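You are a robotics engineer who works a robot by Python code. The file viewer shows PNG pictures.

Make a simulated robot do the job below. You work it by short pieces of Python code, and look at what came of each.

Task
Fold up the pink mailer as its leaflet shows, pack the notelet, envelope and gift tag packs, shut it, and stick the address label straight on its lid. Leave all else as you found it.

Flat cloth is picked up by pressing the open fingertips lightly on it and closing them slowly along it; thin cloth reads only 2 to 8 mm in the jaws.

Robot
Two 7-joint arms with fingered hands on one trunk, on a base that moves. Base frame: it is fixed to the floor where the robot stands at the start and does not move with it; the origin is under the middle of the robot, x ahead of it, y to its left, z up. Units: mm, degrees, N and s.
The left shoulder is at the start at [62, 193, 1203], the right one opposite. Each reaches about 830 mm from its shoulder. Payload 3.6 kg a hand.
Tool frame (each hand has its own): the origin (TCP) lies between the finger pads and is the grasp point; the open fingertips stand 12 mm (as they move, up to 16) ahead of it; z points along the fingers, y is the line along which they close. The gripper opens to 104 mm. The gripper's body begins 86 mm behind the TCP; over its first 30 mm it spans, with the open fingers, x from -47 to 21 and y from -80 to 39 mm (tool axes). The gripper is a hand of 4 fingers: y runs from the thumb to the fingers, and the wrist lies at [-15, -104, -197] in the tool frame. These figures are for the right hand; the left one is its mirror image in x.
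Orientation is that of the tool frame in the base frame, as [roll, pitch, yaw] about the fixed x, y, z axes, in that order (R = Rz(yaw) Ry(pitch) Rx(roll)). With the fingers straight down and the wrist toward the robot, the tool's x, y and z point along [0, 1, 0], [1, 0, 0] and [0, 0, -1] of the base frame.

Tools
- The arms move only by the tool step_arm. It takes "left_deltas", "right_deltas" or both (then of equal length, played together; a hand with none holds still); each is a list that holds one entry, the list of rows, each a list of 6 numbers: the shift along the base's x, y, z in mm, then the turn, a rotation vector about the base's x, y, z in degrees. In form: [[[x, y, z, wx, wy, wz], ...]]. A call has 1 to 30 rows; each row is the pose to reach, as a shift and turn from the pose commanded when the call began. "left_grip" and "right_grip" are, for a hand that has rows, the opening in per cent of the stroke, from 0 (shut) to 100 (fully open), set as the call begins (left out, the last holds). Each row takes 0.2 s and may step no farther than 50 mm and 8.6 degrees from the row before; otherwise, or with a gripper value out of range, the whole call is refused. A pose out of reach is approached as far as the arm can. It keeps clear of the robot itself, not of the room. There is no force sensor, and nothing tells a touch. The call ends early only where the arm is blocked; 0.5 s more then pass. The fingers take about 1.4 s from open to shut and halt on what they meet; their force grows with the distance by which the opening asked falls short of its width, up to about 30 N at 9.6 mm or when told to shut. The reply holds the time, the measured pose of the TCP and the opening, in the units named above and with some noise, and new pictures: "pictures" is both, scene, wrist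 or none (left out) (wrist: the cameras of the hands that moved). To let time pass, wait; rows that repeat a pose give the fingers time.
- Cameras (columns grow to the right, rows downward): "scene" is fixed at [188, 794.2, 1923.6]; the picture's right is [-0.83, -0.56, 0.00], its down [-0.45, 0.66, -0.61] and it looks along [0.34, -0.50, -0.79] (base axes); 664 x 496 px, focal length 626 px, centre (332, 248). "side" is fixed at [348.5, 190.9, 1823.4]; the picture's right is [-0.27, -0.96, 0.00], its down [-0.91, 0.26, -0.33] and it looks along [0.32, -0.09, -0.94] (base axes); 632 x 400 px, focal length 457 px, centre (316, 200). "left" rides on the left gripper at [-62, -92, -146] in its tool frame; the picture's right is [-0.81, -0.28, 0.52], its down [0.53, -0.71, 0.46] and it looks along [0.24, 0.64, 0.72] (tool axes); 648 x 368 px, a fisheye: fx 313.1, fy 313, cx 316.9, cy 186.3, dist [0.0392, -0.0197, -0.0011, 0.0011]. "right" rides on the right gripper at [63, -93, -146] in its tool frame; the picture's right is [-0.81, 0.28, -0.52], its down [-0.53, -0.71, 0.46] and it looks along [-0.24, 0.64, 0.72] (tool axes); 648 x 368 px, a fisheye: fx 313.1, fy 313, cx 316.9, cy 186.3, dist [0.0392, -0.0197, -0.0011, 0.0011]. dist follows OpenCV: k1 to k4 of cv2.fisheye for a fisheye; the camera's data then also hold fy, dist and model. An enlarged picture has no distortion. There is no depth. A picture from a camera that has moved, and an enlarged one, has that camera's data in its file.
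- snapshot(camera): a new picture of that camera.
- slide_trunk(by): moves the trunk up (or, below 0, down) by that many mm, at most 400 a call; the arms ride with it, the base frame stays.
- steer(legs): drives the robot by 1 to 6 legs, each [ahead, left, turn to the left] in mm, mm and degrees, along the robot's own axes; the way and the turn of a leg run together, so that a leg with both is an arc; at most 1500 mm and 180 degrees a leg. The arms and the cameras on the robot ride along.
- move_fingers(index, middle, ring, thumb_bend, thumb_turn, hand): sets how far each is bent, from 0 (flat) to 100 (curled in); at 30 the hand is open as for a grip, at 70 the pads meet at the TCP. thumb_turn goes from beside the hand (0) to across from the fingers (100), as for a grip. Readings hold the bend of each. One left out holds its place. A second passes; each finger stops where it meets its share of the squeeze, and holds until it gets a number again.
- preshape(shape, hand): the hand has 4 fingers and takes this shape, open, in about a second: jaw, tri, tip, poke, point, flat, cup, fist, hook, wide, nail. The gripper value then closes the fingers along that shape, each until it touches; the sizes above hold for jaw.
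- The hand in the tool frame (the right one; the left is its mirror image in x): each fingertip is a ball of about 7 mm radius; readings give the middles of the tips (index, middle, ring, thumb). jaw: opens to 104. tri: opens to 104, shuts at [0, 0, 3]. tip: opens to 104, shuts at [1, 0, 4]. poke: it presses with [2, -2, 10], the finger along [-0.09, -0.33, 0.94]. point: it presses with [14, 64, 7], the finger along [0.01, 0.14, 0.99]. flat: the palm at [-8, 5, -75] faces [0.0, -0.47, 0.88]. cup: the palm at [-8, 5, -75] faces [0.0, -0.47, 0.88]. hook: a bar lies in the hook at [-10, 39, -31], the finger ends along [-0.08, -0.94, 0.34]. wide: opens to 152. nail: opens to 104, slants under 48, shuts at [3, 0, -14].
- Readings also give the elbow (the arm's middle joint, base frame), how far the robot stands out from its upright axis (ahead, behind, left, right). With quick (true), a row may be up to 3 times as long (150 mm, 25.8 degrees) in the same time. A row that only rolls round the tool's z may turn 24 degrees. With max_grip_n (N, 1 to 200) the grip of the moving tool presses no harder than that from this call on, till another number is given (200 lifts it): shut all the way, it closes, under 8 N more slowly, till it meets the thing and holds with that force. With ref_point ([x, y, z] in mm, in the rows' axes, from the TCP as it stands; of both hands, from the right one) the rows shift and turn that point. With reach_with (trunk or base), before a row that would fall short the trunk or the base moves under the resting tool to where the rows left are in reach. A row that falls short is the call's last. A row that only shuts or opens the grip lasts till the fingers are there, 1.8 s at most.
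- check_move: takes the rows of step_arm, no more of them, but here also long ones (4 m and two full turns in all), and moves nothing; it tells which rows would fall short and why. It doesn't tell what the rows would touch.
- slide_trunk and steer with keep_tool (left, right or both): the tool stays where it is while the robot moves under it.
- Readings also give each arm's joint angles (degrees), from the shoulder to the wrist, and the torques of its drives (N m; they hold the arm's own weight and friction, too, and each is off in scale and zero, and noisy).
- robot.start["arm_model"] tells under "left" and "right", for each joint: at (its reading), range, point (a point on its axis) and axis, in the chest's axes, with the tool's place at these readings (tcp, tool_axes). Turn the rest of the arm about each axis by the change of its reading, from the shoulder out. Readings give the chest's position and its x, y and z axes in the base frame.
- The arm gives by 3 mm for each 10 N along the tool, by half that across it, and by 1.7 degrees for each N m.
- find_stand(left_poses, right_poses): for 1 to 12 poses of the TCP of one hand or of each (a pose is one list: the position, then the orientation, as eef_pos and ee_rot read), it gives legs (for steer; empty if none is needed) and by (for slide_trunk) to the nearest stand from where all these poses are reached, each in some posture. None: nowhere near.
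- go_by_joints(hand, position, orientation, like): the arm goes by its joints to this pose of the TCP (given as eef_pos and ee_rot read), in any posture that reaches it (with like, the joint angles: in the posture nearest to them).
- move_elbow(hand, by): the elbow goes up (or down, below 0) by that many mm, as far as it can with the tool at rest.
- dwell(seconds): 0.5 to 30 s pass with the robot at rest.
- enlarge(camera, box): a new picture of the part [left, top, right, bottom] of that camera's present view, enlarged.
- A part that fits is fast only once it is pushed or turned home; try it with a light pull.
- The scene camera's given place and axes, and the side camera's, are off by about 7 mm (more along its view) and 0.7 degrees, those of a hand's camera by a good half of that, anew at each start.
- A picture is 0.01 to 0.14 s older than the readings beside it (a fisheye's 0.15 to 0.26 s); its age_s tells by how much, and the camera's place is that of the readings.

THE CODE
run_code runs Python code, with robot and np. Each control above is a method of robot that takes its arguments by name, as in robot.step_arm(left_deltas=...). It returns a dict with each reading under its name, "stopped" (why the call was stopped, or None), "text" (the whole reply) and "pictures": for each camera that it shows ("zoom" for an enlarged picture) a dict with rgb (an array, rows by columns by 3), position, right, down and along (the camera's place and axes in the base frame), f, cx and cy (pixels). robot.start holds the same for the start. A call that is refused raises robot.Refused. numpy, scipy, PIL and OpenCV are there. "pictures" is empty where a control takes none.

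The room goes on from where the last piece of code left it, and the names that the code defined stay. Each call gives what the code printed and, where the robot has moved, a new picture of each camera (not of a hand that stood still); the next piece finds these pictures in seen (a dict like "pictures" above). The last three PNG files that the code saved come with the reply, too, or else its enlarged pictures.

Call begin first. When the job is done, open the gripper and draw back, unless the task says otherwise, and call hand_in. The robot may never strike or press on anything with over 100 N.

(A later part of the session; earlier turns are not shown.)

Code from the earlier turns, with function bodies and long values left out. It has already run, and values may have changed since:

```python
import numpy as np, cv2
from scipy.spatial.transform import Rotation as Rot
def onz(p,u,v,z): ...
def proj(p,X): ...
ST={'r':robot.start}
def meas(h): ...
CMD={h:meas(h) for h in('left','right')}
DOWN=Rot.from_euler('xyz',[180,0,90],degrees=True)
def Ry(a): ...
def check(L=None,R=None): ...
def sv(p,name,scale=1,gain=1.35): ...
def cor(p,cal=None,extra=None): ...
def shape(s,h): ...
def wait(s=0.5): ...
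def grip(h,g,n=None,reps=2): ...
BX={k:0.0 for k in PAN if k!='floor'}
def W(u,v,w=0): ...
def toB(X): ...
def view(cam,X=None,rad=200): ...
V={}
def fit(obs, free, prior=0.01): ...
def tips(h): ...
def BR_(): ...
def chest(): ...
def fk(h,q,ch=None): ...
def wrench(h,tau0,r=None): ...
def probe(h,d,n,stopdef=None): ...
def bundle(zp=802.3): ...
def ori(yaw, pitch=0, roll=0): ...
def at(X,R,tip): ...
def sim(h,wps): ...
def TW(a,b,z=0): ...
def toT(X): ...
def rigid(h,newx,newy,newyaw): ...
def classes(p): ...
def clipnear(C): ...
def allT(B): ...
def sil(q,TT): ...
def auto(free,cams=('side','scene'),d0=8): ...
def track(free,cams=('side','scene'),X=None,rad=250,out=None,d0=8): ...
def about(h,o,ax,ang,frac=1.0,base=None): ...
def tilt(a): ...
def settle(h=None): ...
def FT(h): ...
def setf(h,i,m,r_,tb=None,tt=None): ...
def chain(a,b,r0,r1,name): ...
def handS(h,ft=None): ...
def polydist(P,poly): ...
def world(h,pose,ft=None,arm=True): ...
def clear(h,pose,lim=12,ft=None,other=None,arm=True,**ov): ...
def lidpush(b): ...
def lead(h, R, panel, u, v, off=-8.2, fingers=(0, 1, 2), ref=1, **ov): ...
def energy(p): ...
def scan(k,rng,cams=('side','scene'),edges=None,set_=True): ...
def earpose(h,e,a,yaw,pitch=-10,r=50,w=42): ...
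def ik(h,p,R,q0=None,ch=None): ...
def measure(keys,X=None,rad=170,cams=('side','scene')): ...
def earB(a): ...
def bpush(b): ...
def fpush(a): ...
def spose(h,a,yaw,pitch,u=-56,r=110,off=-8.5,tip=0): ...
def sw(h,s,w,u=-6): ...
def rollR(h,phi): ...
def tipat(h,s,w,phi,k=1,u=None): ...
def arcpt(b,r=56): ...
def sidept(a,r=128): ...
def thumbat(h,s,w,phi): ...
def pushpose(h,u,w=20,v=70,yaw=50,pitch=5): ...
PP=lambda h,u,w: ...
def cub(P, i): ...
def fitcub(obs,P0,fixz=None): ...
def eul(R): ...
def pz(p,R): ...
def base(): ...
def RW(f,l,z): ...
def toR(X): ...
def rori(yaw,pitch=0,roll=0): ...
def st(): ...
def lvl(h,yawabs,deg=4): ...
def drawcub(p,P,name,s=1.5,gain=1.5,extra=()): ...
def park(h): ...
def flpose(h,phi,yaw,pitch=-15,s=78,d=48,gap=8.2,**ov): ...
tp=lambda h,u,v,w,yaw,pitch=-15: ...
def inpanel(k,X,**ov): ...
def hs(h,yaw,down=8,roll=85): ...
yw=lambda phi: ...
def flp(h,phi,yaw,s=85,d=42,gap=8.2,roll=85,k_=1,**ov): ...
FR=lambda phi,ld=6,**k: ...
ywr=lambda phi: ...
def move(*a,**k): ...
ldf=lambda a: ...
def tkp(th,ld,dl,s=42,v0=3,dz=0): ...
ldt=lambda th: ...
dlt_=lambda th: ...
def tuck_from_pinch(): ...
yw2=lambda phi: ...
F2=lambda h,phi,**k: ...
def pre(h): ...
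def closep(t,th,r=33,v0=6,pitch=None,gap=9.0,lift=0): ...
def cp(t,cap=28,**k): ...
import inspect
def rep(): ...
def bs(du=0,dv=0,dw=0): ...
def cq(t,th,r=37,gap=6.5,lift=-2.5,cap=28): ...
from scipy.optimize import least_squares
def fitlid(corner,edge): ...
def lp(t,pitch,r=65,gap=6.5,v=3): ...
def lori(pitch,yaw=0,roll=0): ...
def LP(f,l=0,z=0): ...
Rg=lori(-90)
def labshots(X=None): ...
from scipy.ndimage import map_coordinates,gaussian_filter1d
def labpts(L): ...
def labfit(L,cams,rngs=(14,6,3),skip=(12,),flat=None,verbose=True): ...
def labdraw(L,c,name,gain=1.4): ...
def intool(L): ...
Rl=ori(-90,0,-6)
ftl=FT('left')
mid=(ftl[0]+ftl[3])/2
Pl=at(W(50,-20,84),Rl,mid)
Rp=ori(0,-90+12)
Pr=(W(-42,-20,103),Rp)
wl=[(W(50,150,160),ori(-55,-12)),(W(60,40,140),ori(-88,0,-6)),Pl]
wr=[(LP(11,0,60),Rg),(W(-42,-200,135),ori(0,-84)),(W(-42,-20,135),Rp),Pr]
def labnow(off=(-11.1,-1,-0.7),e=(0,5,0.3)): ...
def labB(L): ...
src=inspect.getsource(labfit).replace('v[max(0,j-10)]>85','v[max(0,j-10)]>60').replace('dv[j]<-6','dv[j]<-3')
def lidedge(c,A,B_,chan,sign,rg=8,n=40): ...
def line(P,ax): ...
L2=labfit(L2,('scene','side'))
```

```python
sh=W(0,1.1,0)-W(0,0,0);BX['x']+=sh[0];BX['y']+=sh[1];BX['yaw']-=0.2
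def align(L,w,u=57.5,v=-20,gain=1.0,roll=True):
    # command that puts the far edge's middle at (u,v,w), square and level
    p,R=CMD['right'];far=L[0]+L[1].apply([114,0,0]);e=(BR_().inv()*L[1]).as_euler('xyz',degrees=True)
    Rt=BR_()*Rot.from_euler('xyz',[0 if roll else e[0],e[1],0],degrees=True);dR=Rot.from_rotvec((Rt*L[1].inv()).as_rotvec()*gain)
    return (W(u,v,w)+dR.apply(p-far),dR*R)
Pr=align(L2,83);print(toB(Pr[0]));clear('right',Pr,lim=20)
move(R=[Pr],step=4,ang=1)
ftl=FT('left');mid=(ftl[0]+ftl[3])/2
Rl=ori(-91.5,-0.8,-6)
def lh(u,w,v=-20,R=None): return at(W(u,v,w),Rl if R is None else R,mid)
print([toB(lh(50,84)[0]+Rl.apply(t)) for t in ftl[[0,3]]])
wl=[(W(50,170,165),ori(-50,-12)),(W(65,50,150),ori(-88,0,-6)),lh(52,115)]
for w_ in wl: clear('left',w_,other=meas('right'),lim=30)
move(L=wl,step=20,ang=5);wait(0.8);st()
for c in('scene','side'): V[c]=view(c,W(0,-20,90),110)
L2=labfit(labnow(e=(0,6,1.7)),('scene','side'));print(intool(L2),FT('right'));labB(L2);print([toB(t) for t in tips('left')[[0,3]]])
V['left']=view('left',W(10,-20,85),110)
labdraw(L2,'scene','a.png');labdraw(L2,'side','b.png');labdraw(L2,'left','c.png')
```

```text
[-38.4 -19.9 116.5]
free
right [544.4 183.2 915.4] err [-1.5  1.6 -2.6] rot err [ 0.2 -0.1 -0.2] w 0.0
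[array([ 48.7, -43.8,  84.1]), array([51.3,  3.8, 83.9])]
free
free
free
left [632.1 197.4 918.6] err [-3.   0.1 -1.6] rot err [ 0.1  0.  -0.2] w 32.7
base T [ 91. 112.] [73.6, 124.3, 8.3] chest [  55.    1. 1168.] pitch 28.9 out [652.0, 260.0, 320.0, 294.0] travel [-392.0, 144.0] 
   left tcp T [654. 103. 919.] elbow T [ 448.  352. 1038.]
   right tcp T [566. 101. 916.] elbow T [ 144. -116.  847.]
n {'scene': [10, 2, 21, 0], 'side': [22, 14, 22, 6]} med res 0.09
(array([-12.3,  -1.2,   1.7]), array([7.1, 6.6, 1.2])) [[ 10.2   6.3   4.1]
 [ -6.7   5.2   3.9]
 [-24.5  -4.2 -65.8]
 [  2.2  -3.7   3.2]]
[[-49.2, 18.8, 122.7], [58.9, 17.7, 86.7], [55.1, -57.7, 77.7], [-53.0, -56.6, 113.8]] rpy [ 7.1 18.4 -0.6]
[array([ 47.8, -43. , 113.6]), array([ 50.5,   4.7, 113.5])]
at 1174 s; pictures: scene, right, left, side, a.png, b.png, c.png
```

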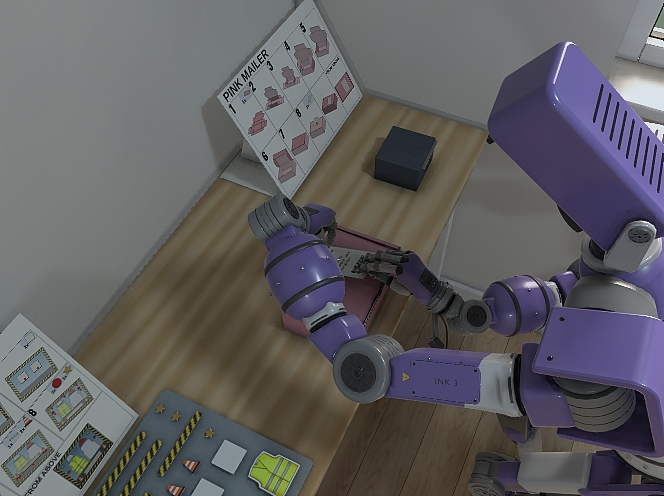

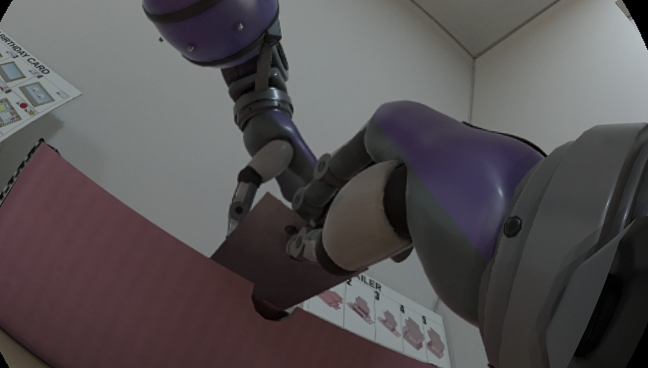

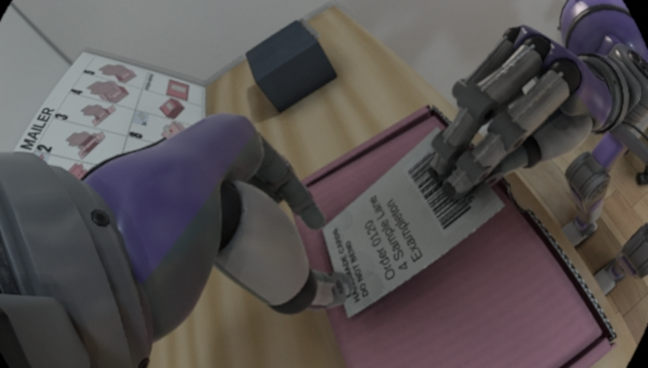

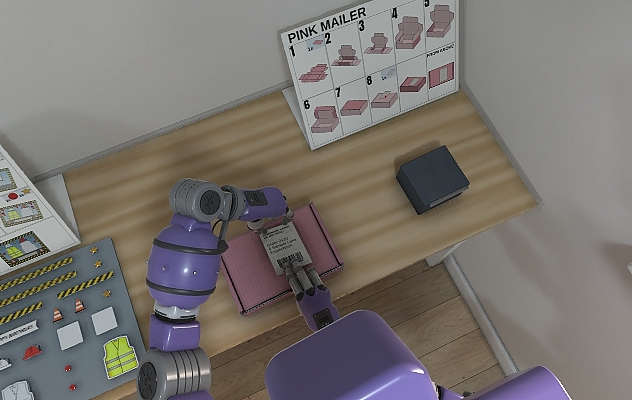

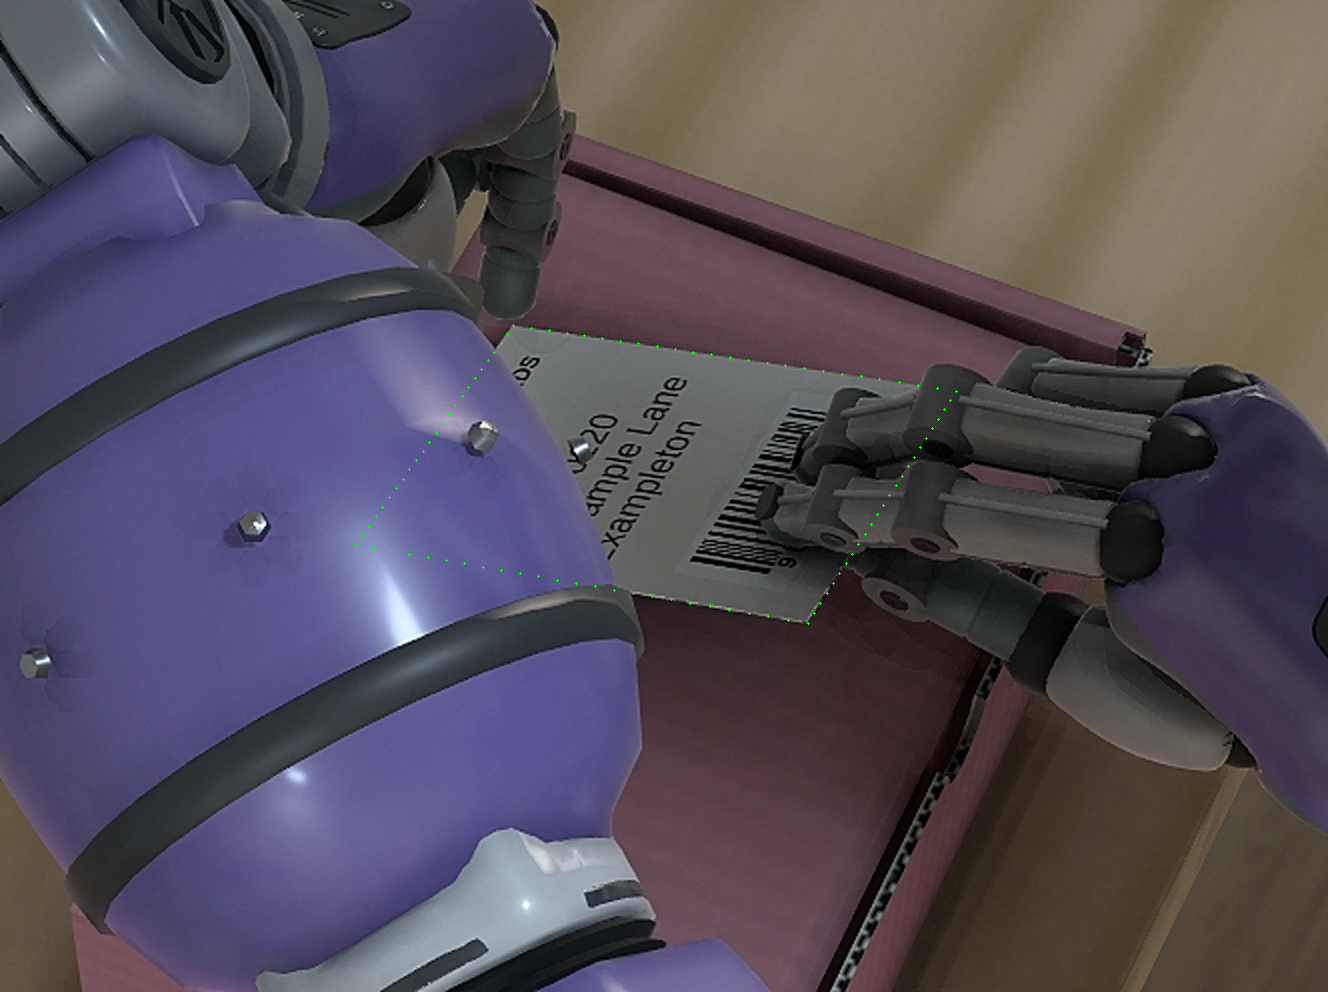

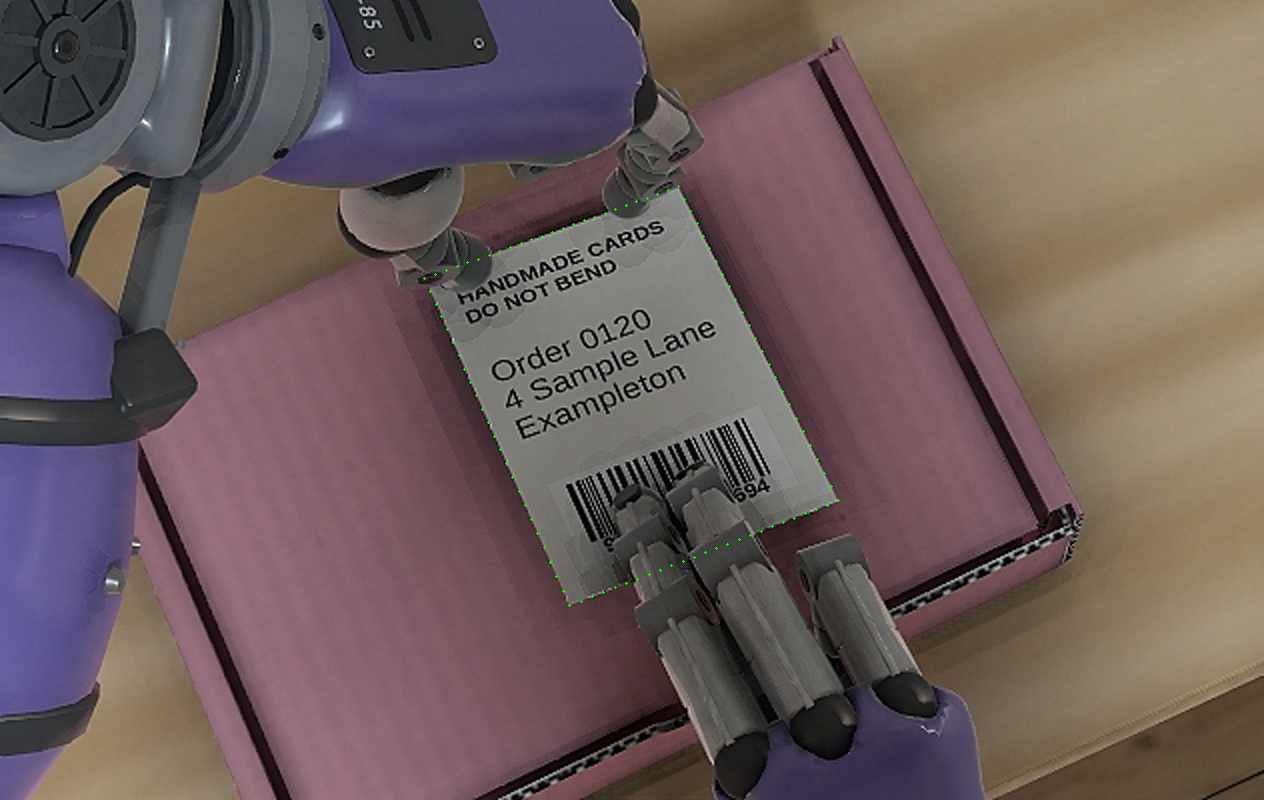

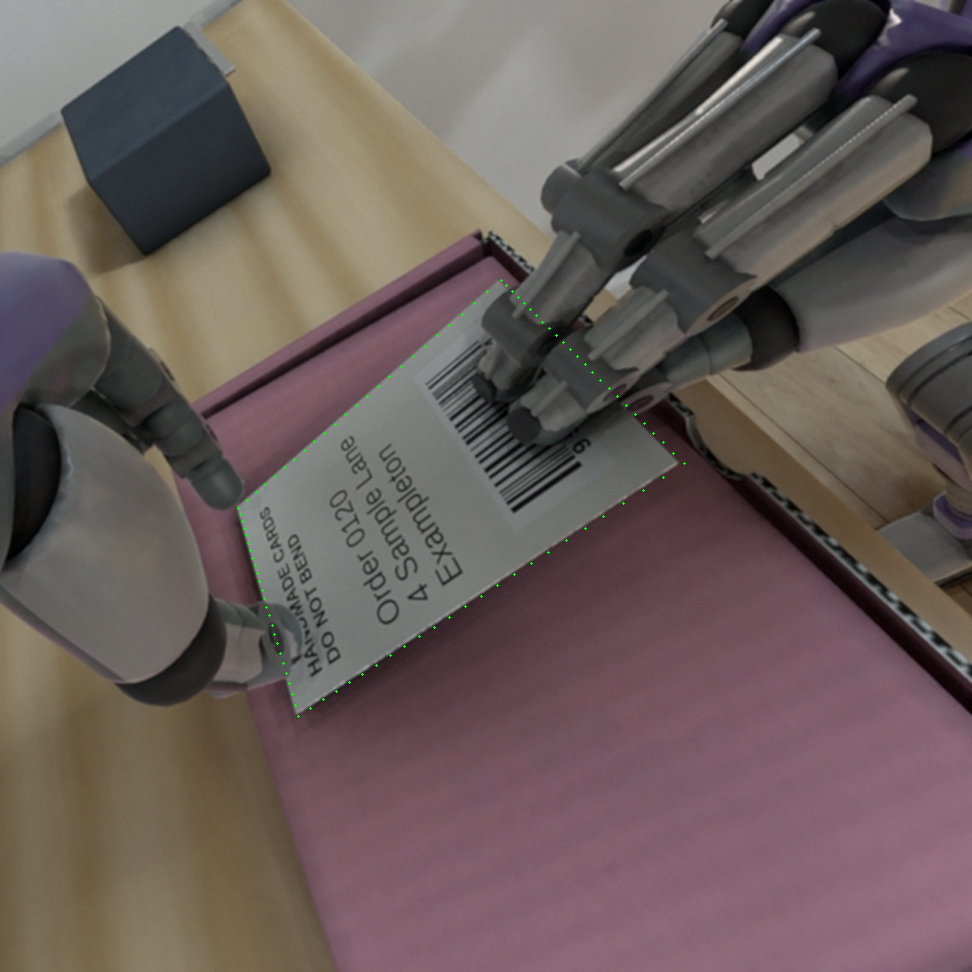

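```python
p,R=CMD['right'];move(R=[(p+[0,0,4],R)],step=2)
def labm(L,cams=('scene','side','left'),rngs=(20,8,3)):
    for c in cams: V[c]=view(c,W(0,-20,90),110)
    L=labfit(L,cams,rngs=rngs,verbose=False);print(round(ST['r']['time_s'],1),end=' ');labB(L);return L
L2=(L2[0]+[0,0,4],L2[1])
for i in range(5):
    wait(0.6);L2=labm(L2);print('   ',FT('right')[[0,1,3]].tolist())
labdraw(L2,'side','a.png');labdraw(L2,'left','b.png')
V['r2']=view('right',meas('right')[0],50);sv(V['r2'],'c.png',1.5,1.7)
```

```text
right [544.3 182.6 919.1] err [-1.6  1.  -2.9] rot err [ 0.1 -0.1 -0.4] w 0.0
1175.7 [[-49.0, 18.6, 127.1], [59.2, 17.4, 91.0], [55.3, -58.0, 82.1], [-52.8, -56.8, 118.2]] rpy [ 7.1 18.4 -0.7]
    [[10.2, 6.3, 4.1], [-6.7, 5.2, 3.9], [0.5, -4.2, 3.8]]
1176.3 [[-48.9, 18.6, 127.2], [59.2, 17.4, 91.1], [55.4, -58.0, 82.1], [-52.7, -56.8, 118.3]] rpy [ 7.1 18.5 -0.7]
    [[10.2, 6.3, 4.1], [-6.7, 5.2, 3.9], [0.5, -4.2, 3.8]]
1176.9 [[-49.3, 18.6, 127.3], [59.0, 17.5, 91.5], [55.2, -57.9, 82.5], [-53.0, -56.8, 118.3]] rpy [ 7.2 18.3 -0.6]
    [[10.2, 6.3, 4.1], [-6.7, 5.2, 3.9], [0.5, -4.2, 3.8]]
1177.5 [[-49.6, 18.3, 126.9], [58.6, 18.2, 91.0], [55.8, -57.4, 82.9], [-52.4, -57.3, 118.9]] rpy [ 6.4 18.4 -0.1]
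    [[10.2, 6.3, 4.1], [-8.2, 5.2, 4.4], [0.5, -4.2, 3.8]]
1178.1 [[-49.5, 18.3, 126.8], [58.7, 18.1, 90.7], [55.9, -57.4, 82.8], [-52.3, -57.3, 118.8]] rpy [ 6.3 18.4 -0.1]
    [[10.2, 6.3, 4.1], [-8.2, 5.2, 4.4], [0.5, -4.2, 3.8]]
at 1178 s; pictures: scene, right, side, a.png, b.png, c.png
```

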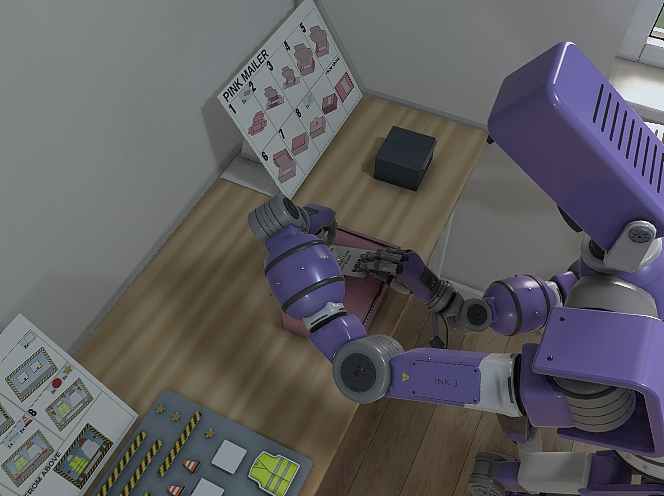

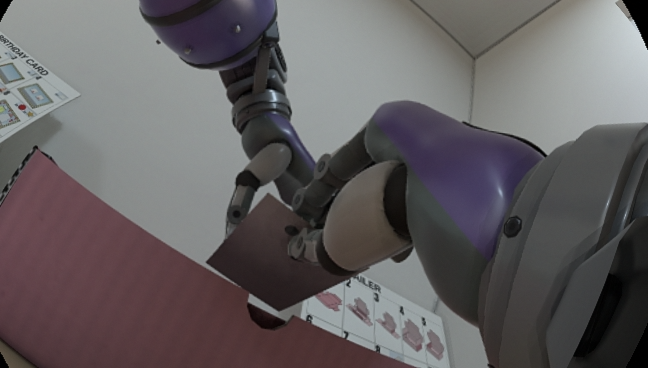

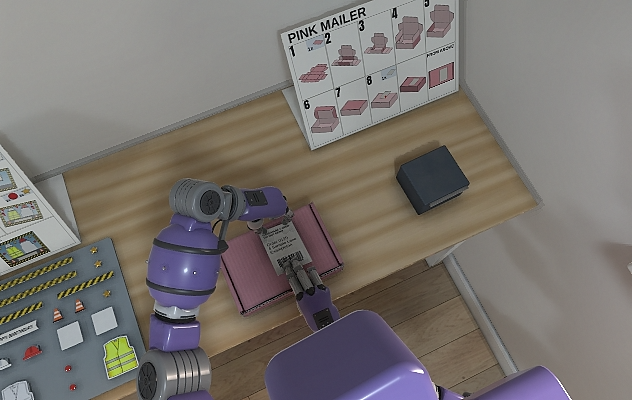

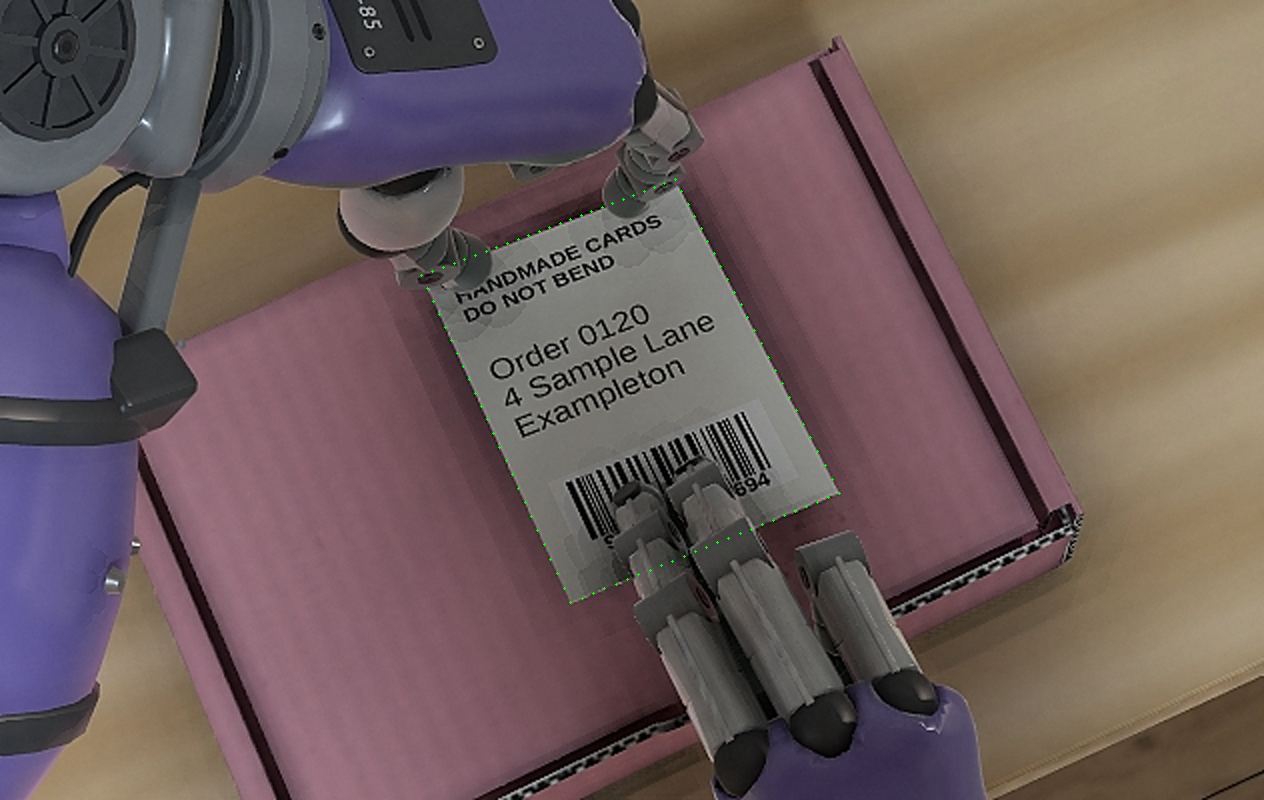

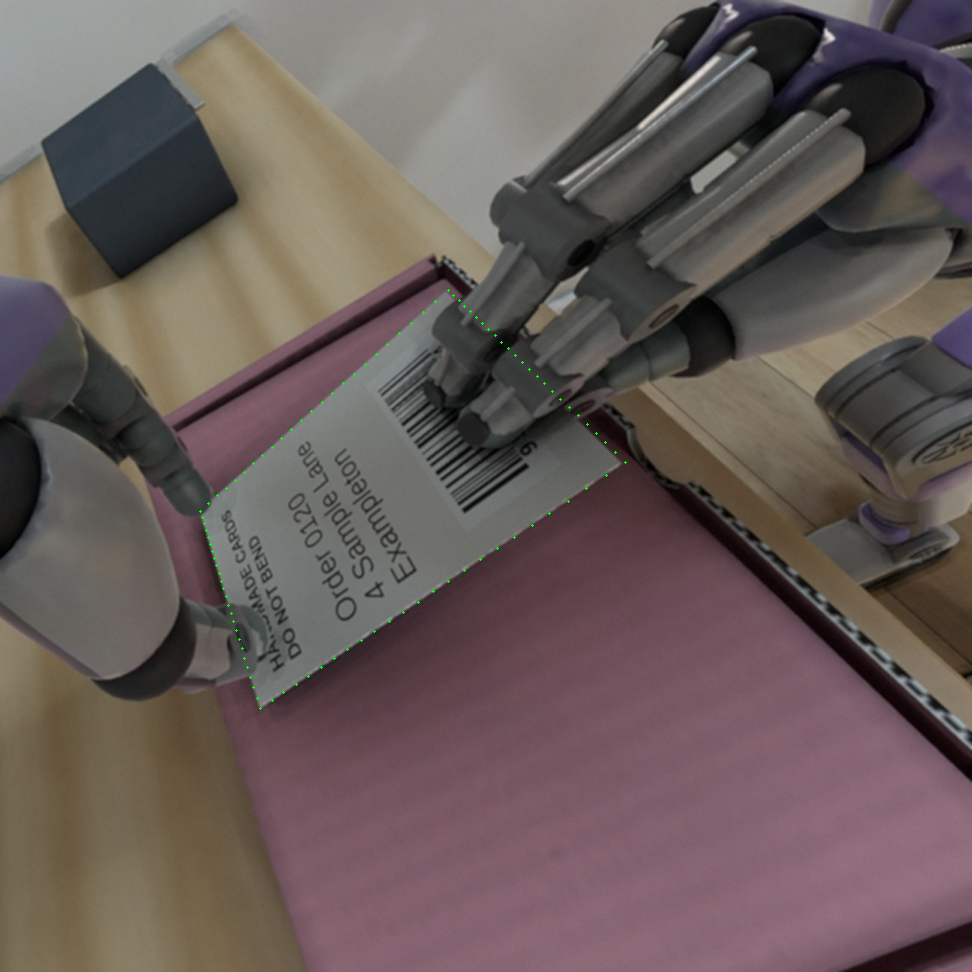

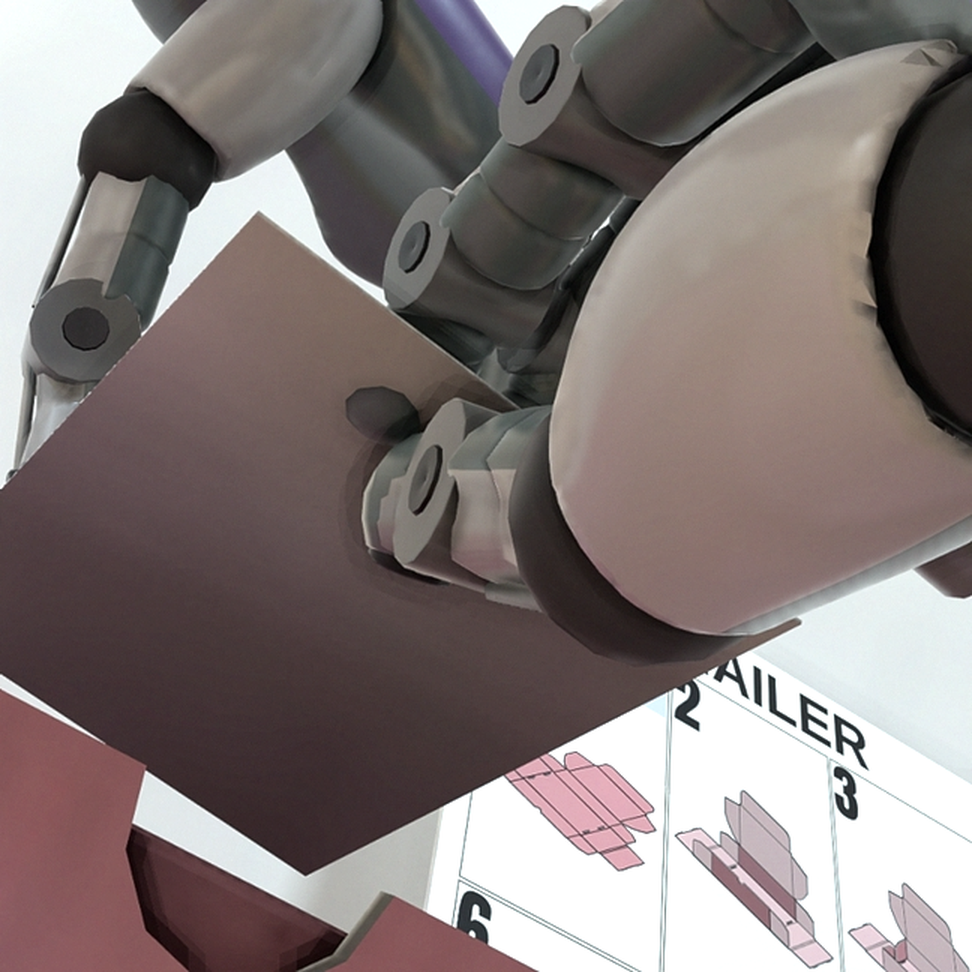

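```python
def ride(L,P0,P1):
    dR=P1[1]*P0[1].inv();return (P1[0]+dR.apply(L[0]-P0[0]),dR*L[1])
def golab(w,step=2,**k):
    global L2
    P0=CMD['right'];P1=align(L2,w,**k);move(R=[P1],step=step,ang=1.5,quiet=True);wait(0.5);L2=labm(ride(L2,P0,P1))
golab(82);golab(77.5)
clear('right',meas('right'),other=meas('left'),lim=20);print(toB(meas('right')[0]))
labdraw(L2,'side','a.png');labdraw(L2,'left','b.png')
V['r2']=view('right',W(-50,-20,80),60);sv(V['r2'],'c.png',1.5,1.7)
```

```text
1180.1 [[-51.3, 18.1, 118.3], [56.8, 19.2, 82.2], [57.8, -56.8, 82.8], [-50.4, -57.8, 118.9]] rpy [-0.4 18.5  0.6]
1181.4 [[-51.6, 17.7, 114.3], [56.3, 18.0, 77.7], [56.6, -58.0, 77.7], [-51.4, -58.3, 114.3]] rpy [ 0.  18.7  0.2]
F:thumb1 16 | F:thumb2 16 | lid:thumb2 19 | tuck:thumb2 19
[-40.  -18.4 109.9]
at 1181 s; pictures: scene, right, side, a.png, b.png, c.png
```

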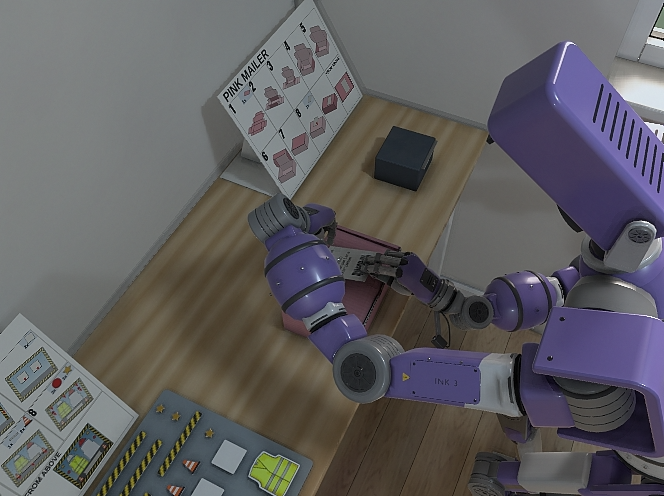

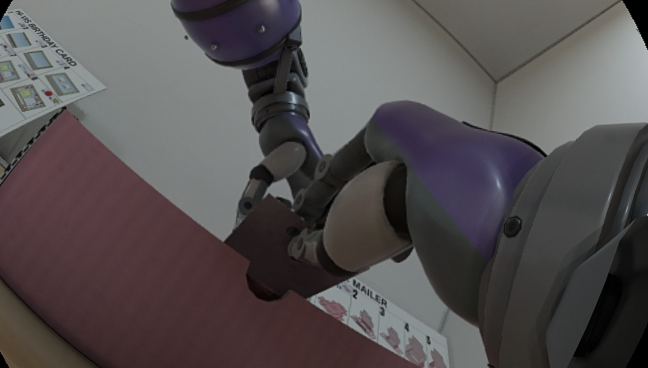

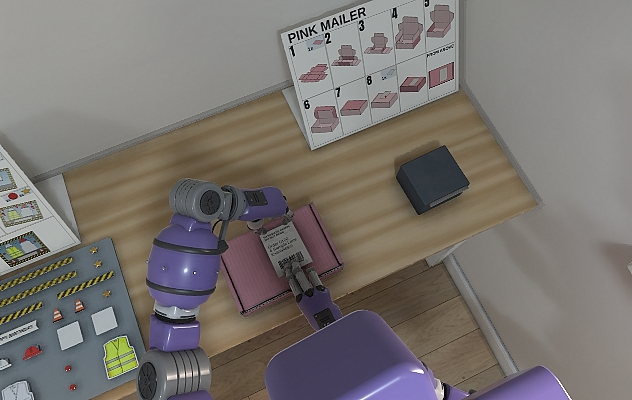

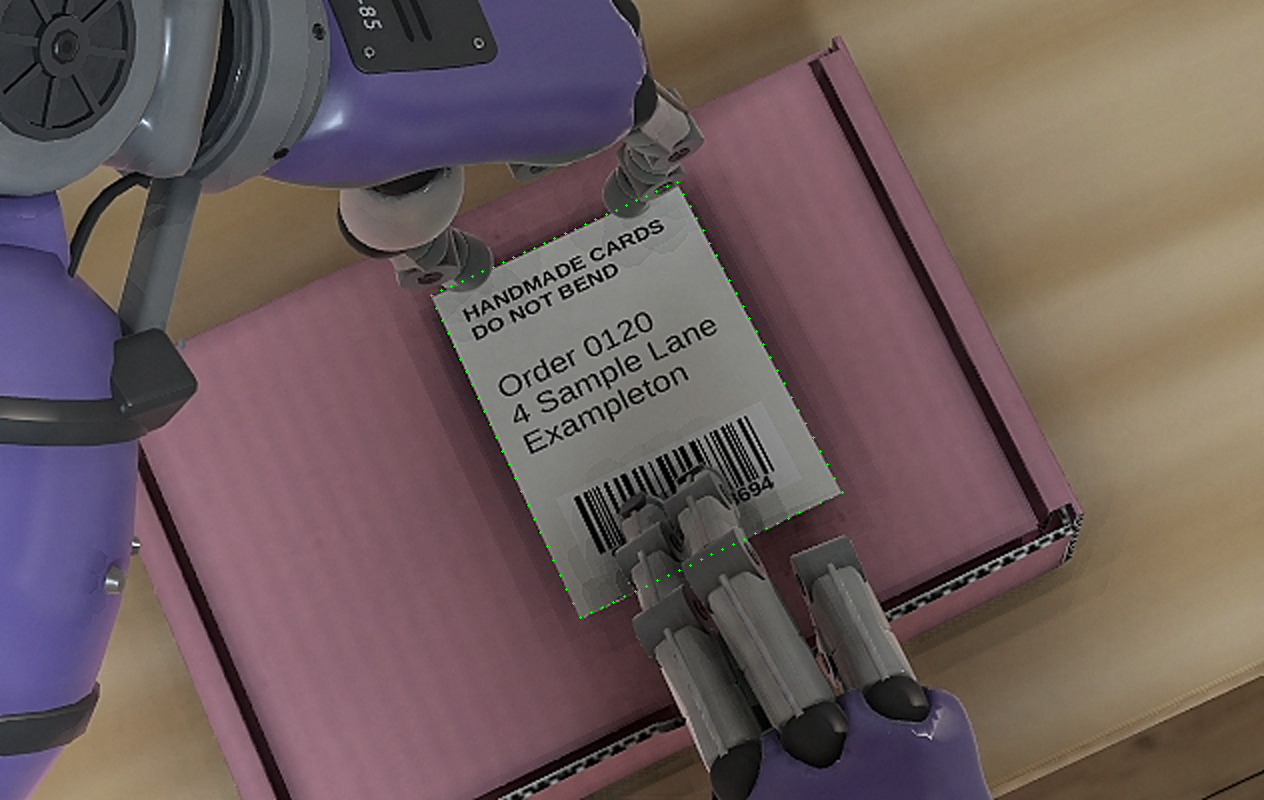

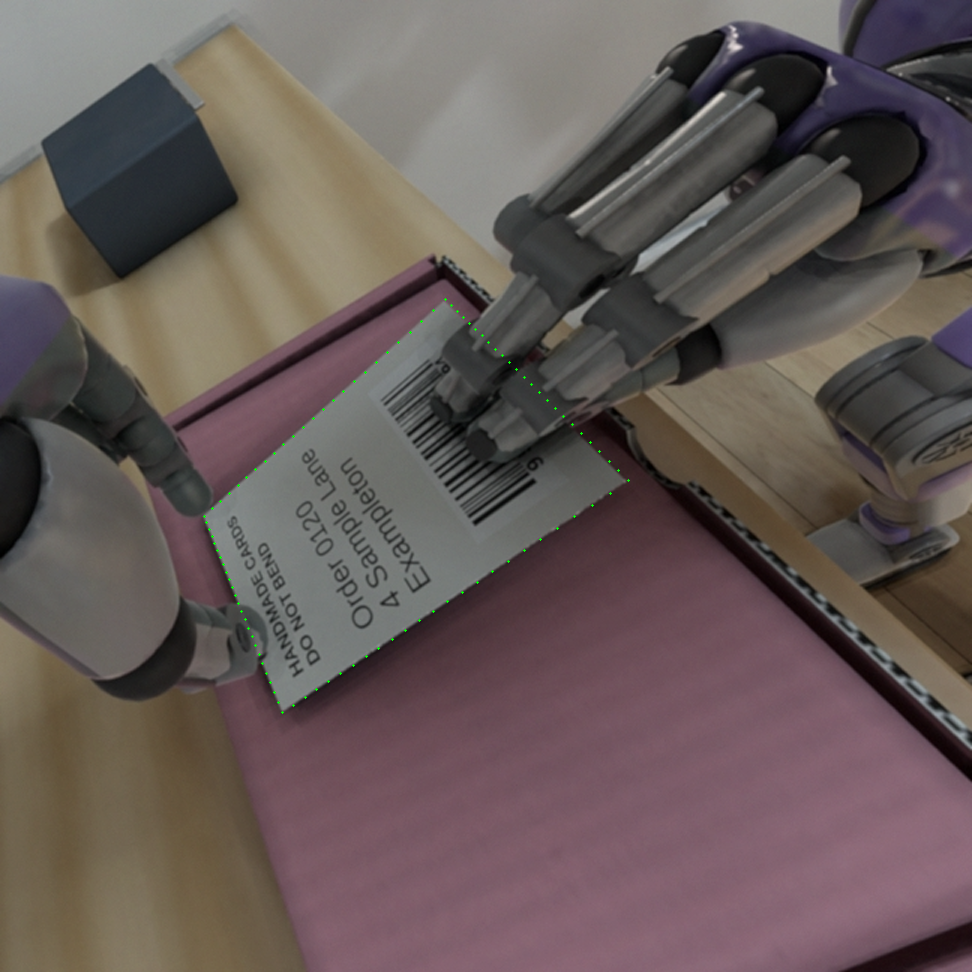

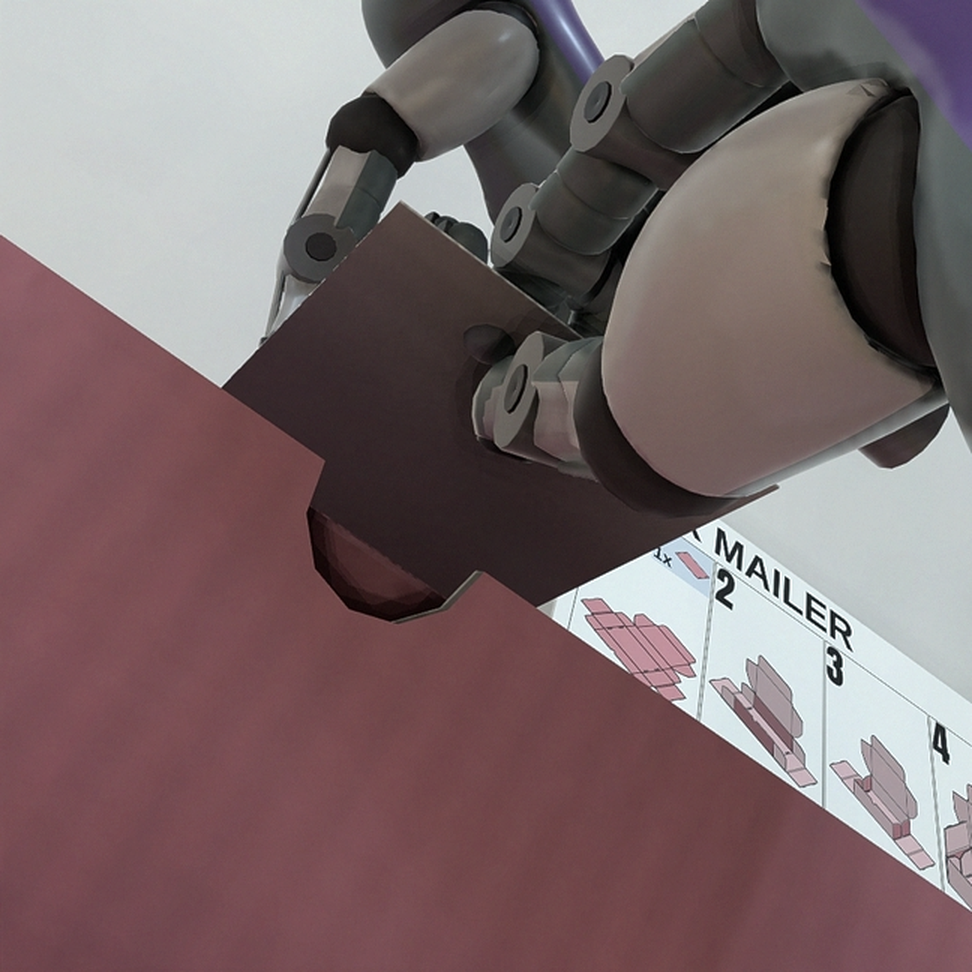

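```python
P0=CMD['right'];P1=align(L2,72.0,u=57.8)
Rl=ori(-93,-0.8,-6)
errL=toB(meas('left')[0])-toB(CMD['left'][0]);print(errL)
move(R=[P1],L=[lh(52.5,92)],step=6,ang=1.5);wait(0.6)
L2=labm(ride(L2,P0,P1));print([toB(t) for t in tips('left')[[0,3]]],toB(meas('right')[0]))
labdraw(L2,'side','a.png')
V['left']=view('left',W(45,-20,78),60);labdraw(L2,'left','b.png')
```

```text
[-2.9  0.9 -1.5]
left [633.5 198.5 897.8] err [-2.1  1.1  0.6] rot err [ 0.  -0.1 -0.1] w 32.7
right [545.  181.4 905.2] err [-2.7 -0.2 -1.3] rot err [-0.   0.1 -0.4] w 0.0
1183.3 [[-49.0, 17.3, 112.0], [58.9, 16.5, 75.3], [57.5, -59.4, 72.7], [-50.5, -58.6, 109.4]] rpy [ 2.1 18.8 -0.5]
[array([ 48.8, -42.7,  92.6]), array([52.8,  4.8, 92.5])] [-39.4 -19.9 103.7]
at 1183 s; pictures: scene, right, left, side, a.png, b.png
```

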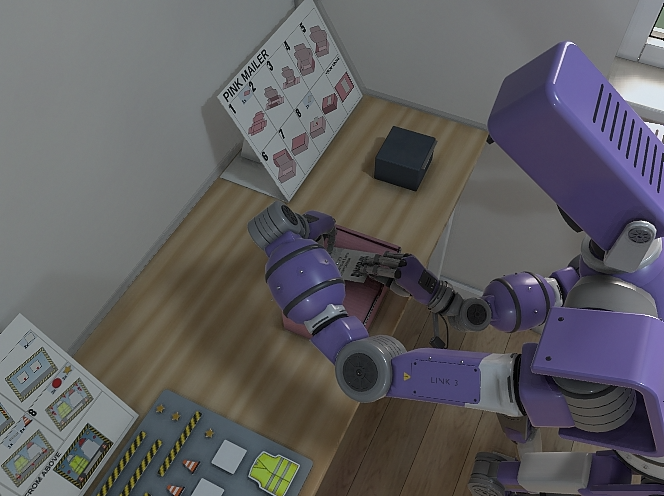

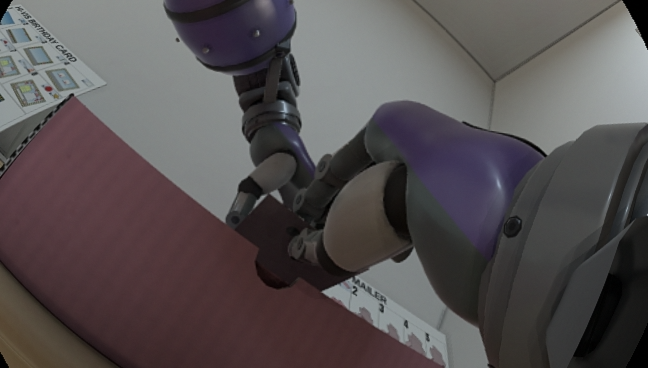

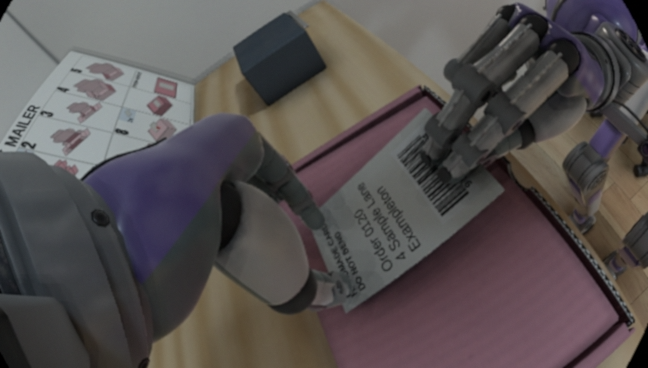

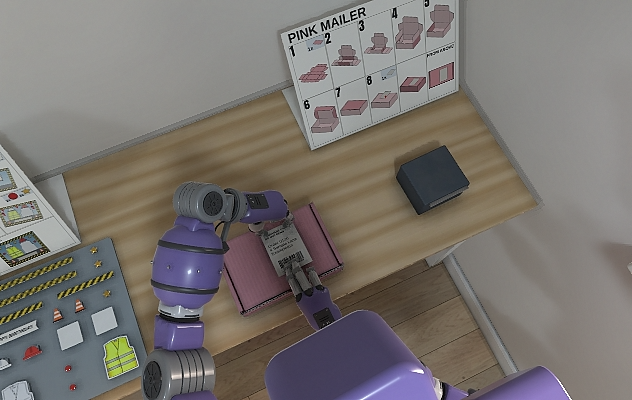

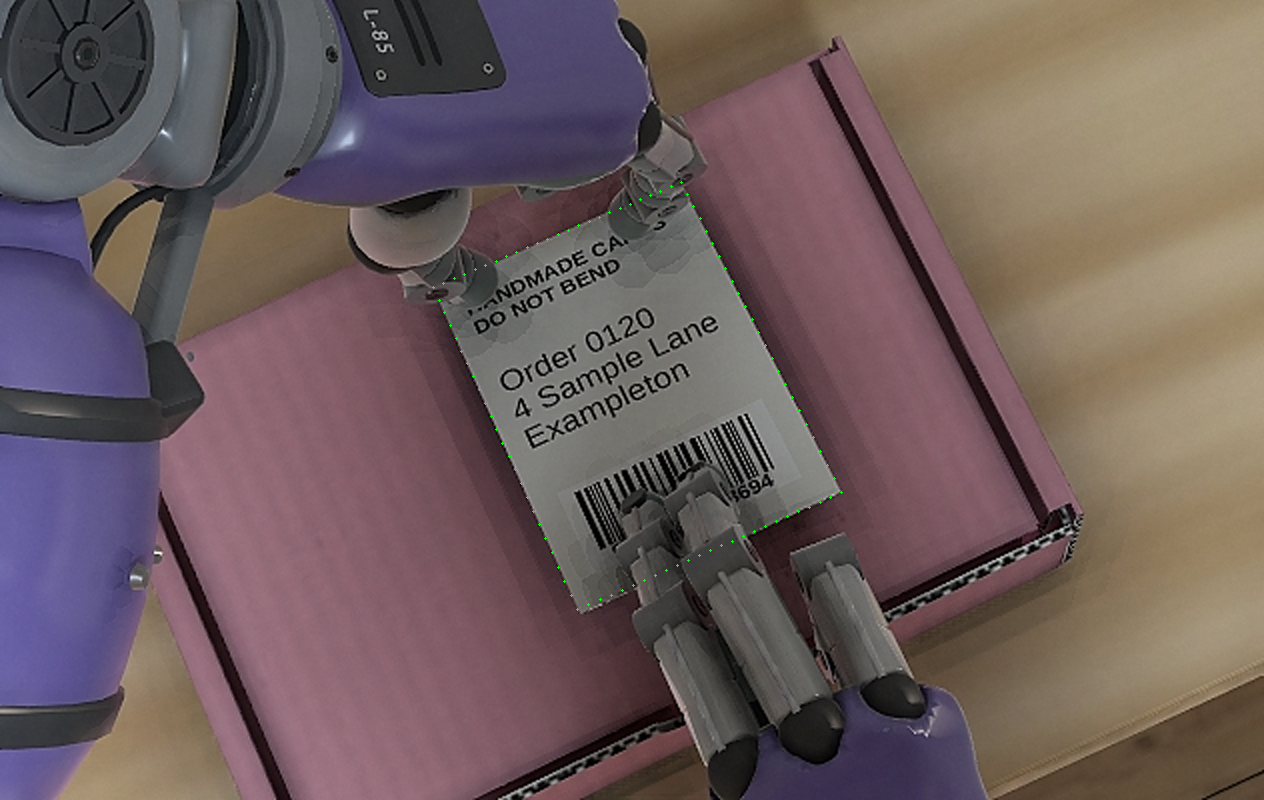

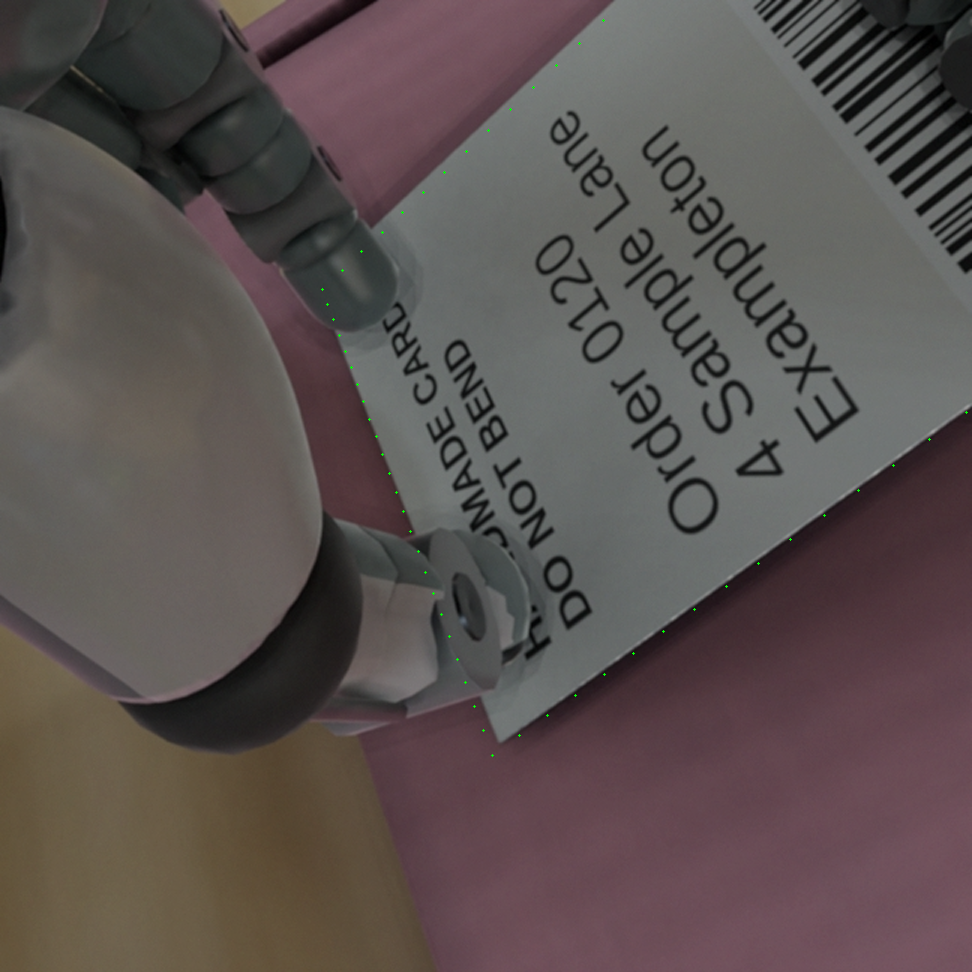

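```python
Rl=ori(-88.3,-0.8,-6)
P0=CMD['right'];P1=(P0[0]+[0,0,-2],P0[1])
move(R=[P1],L=[lh(52.5,88.5,v=-21.5)],step=3,ang=2);wait(0.6)
L2=labm(ride(L2,P0,P1),('scene','side'));print([toB(t) for t in tips('left')[[0,3]]],toB(meas('right')[0]))
print('far edge',line(lidedge('side',W(57,-4,72.6),W(57,-32,72.6),(0,1,0),-1,rg=10,n=20),1))
labdraw(L2,'side','a.png')
V['left']=view('left',W(45,-20,78),60);labdraw(L2,'left','b.png')
```

```text
left [635.2 196.6 893.5] err [-0.6  0.7 -0.2] rot err [ 0.1 -0.1  0.1] w 32.7
right [546.4 182.  902.7] err [-1.3  0.4 -1.8] rot err [-0.1  0.2 -0.3] w 0.0
1184.8 [[-49.9, 16.9, 104.4], [59.5, 16.8, 72.4], [59.8, -59.2, 73.4], [-49.7, -59.1, 105.5]] rpy [-0.8 16.3 -0. ]
[array([ 51.9, -44.5,  88.2]), array([51.9,  3.2, 88.1])] [-37.8 -19.6 101.3]
far edge (np.float64(52.2), np.float64(0.48), 0.08)
at 1185 s; pictures: scene, left, side, a.png, b.png
```

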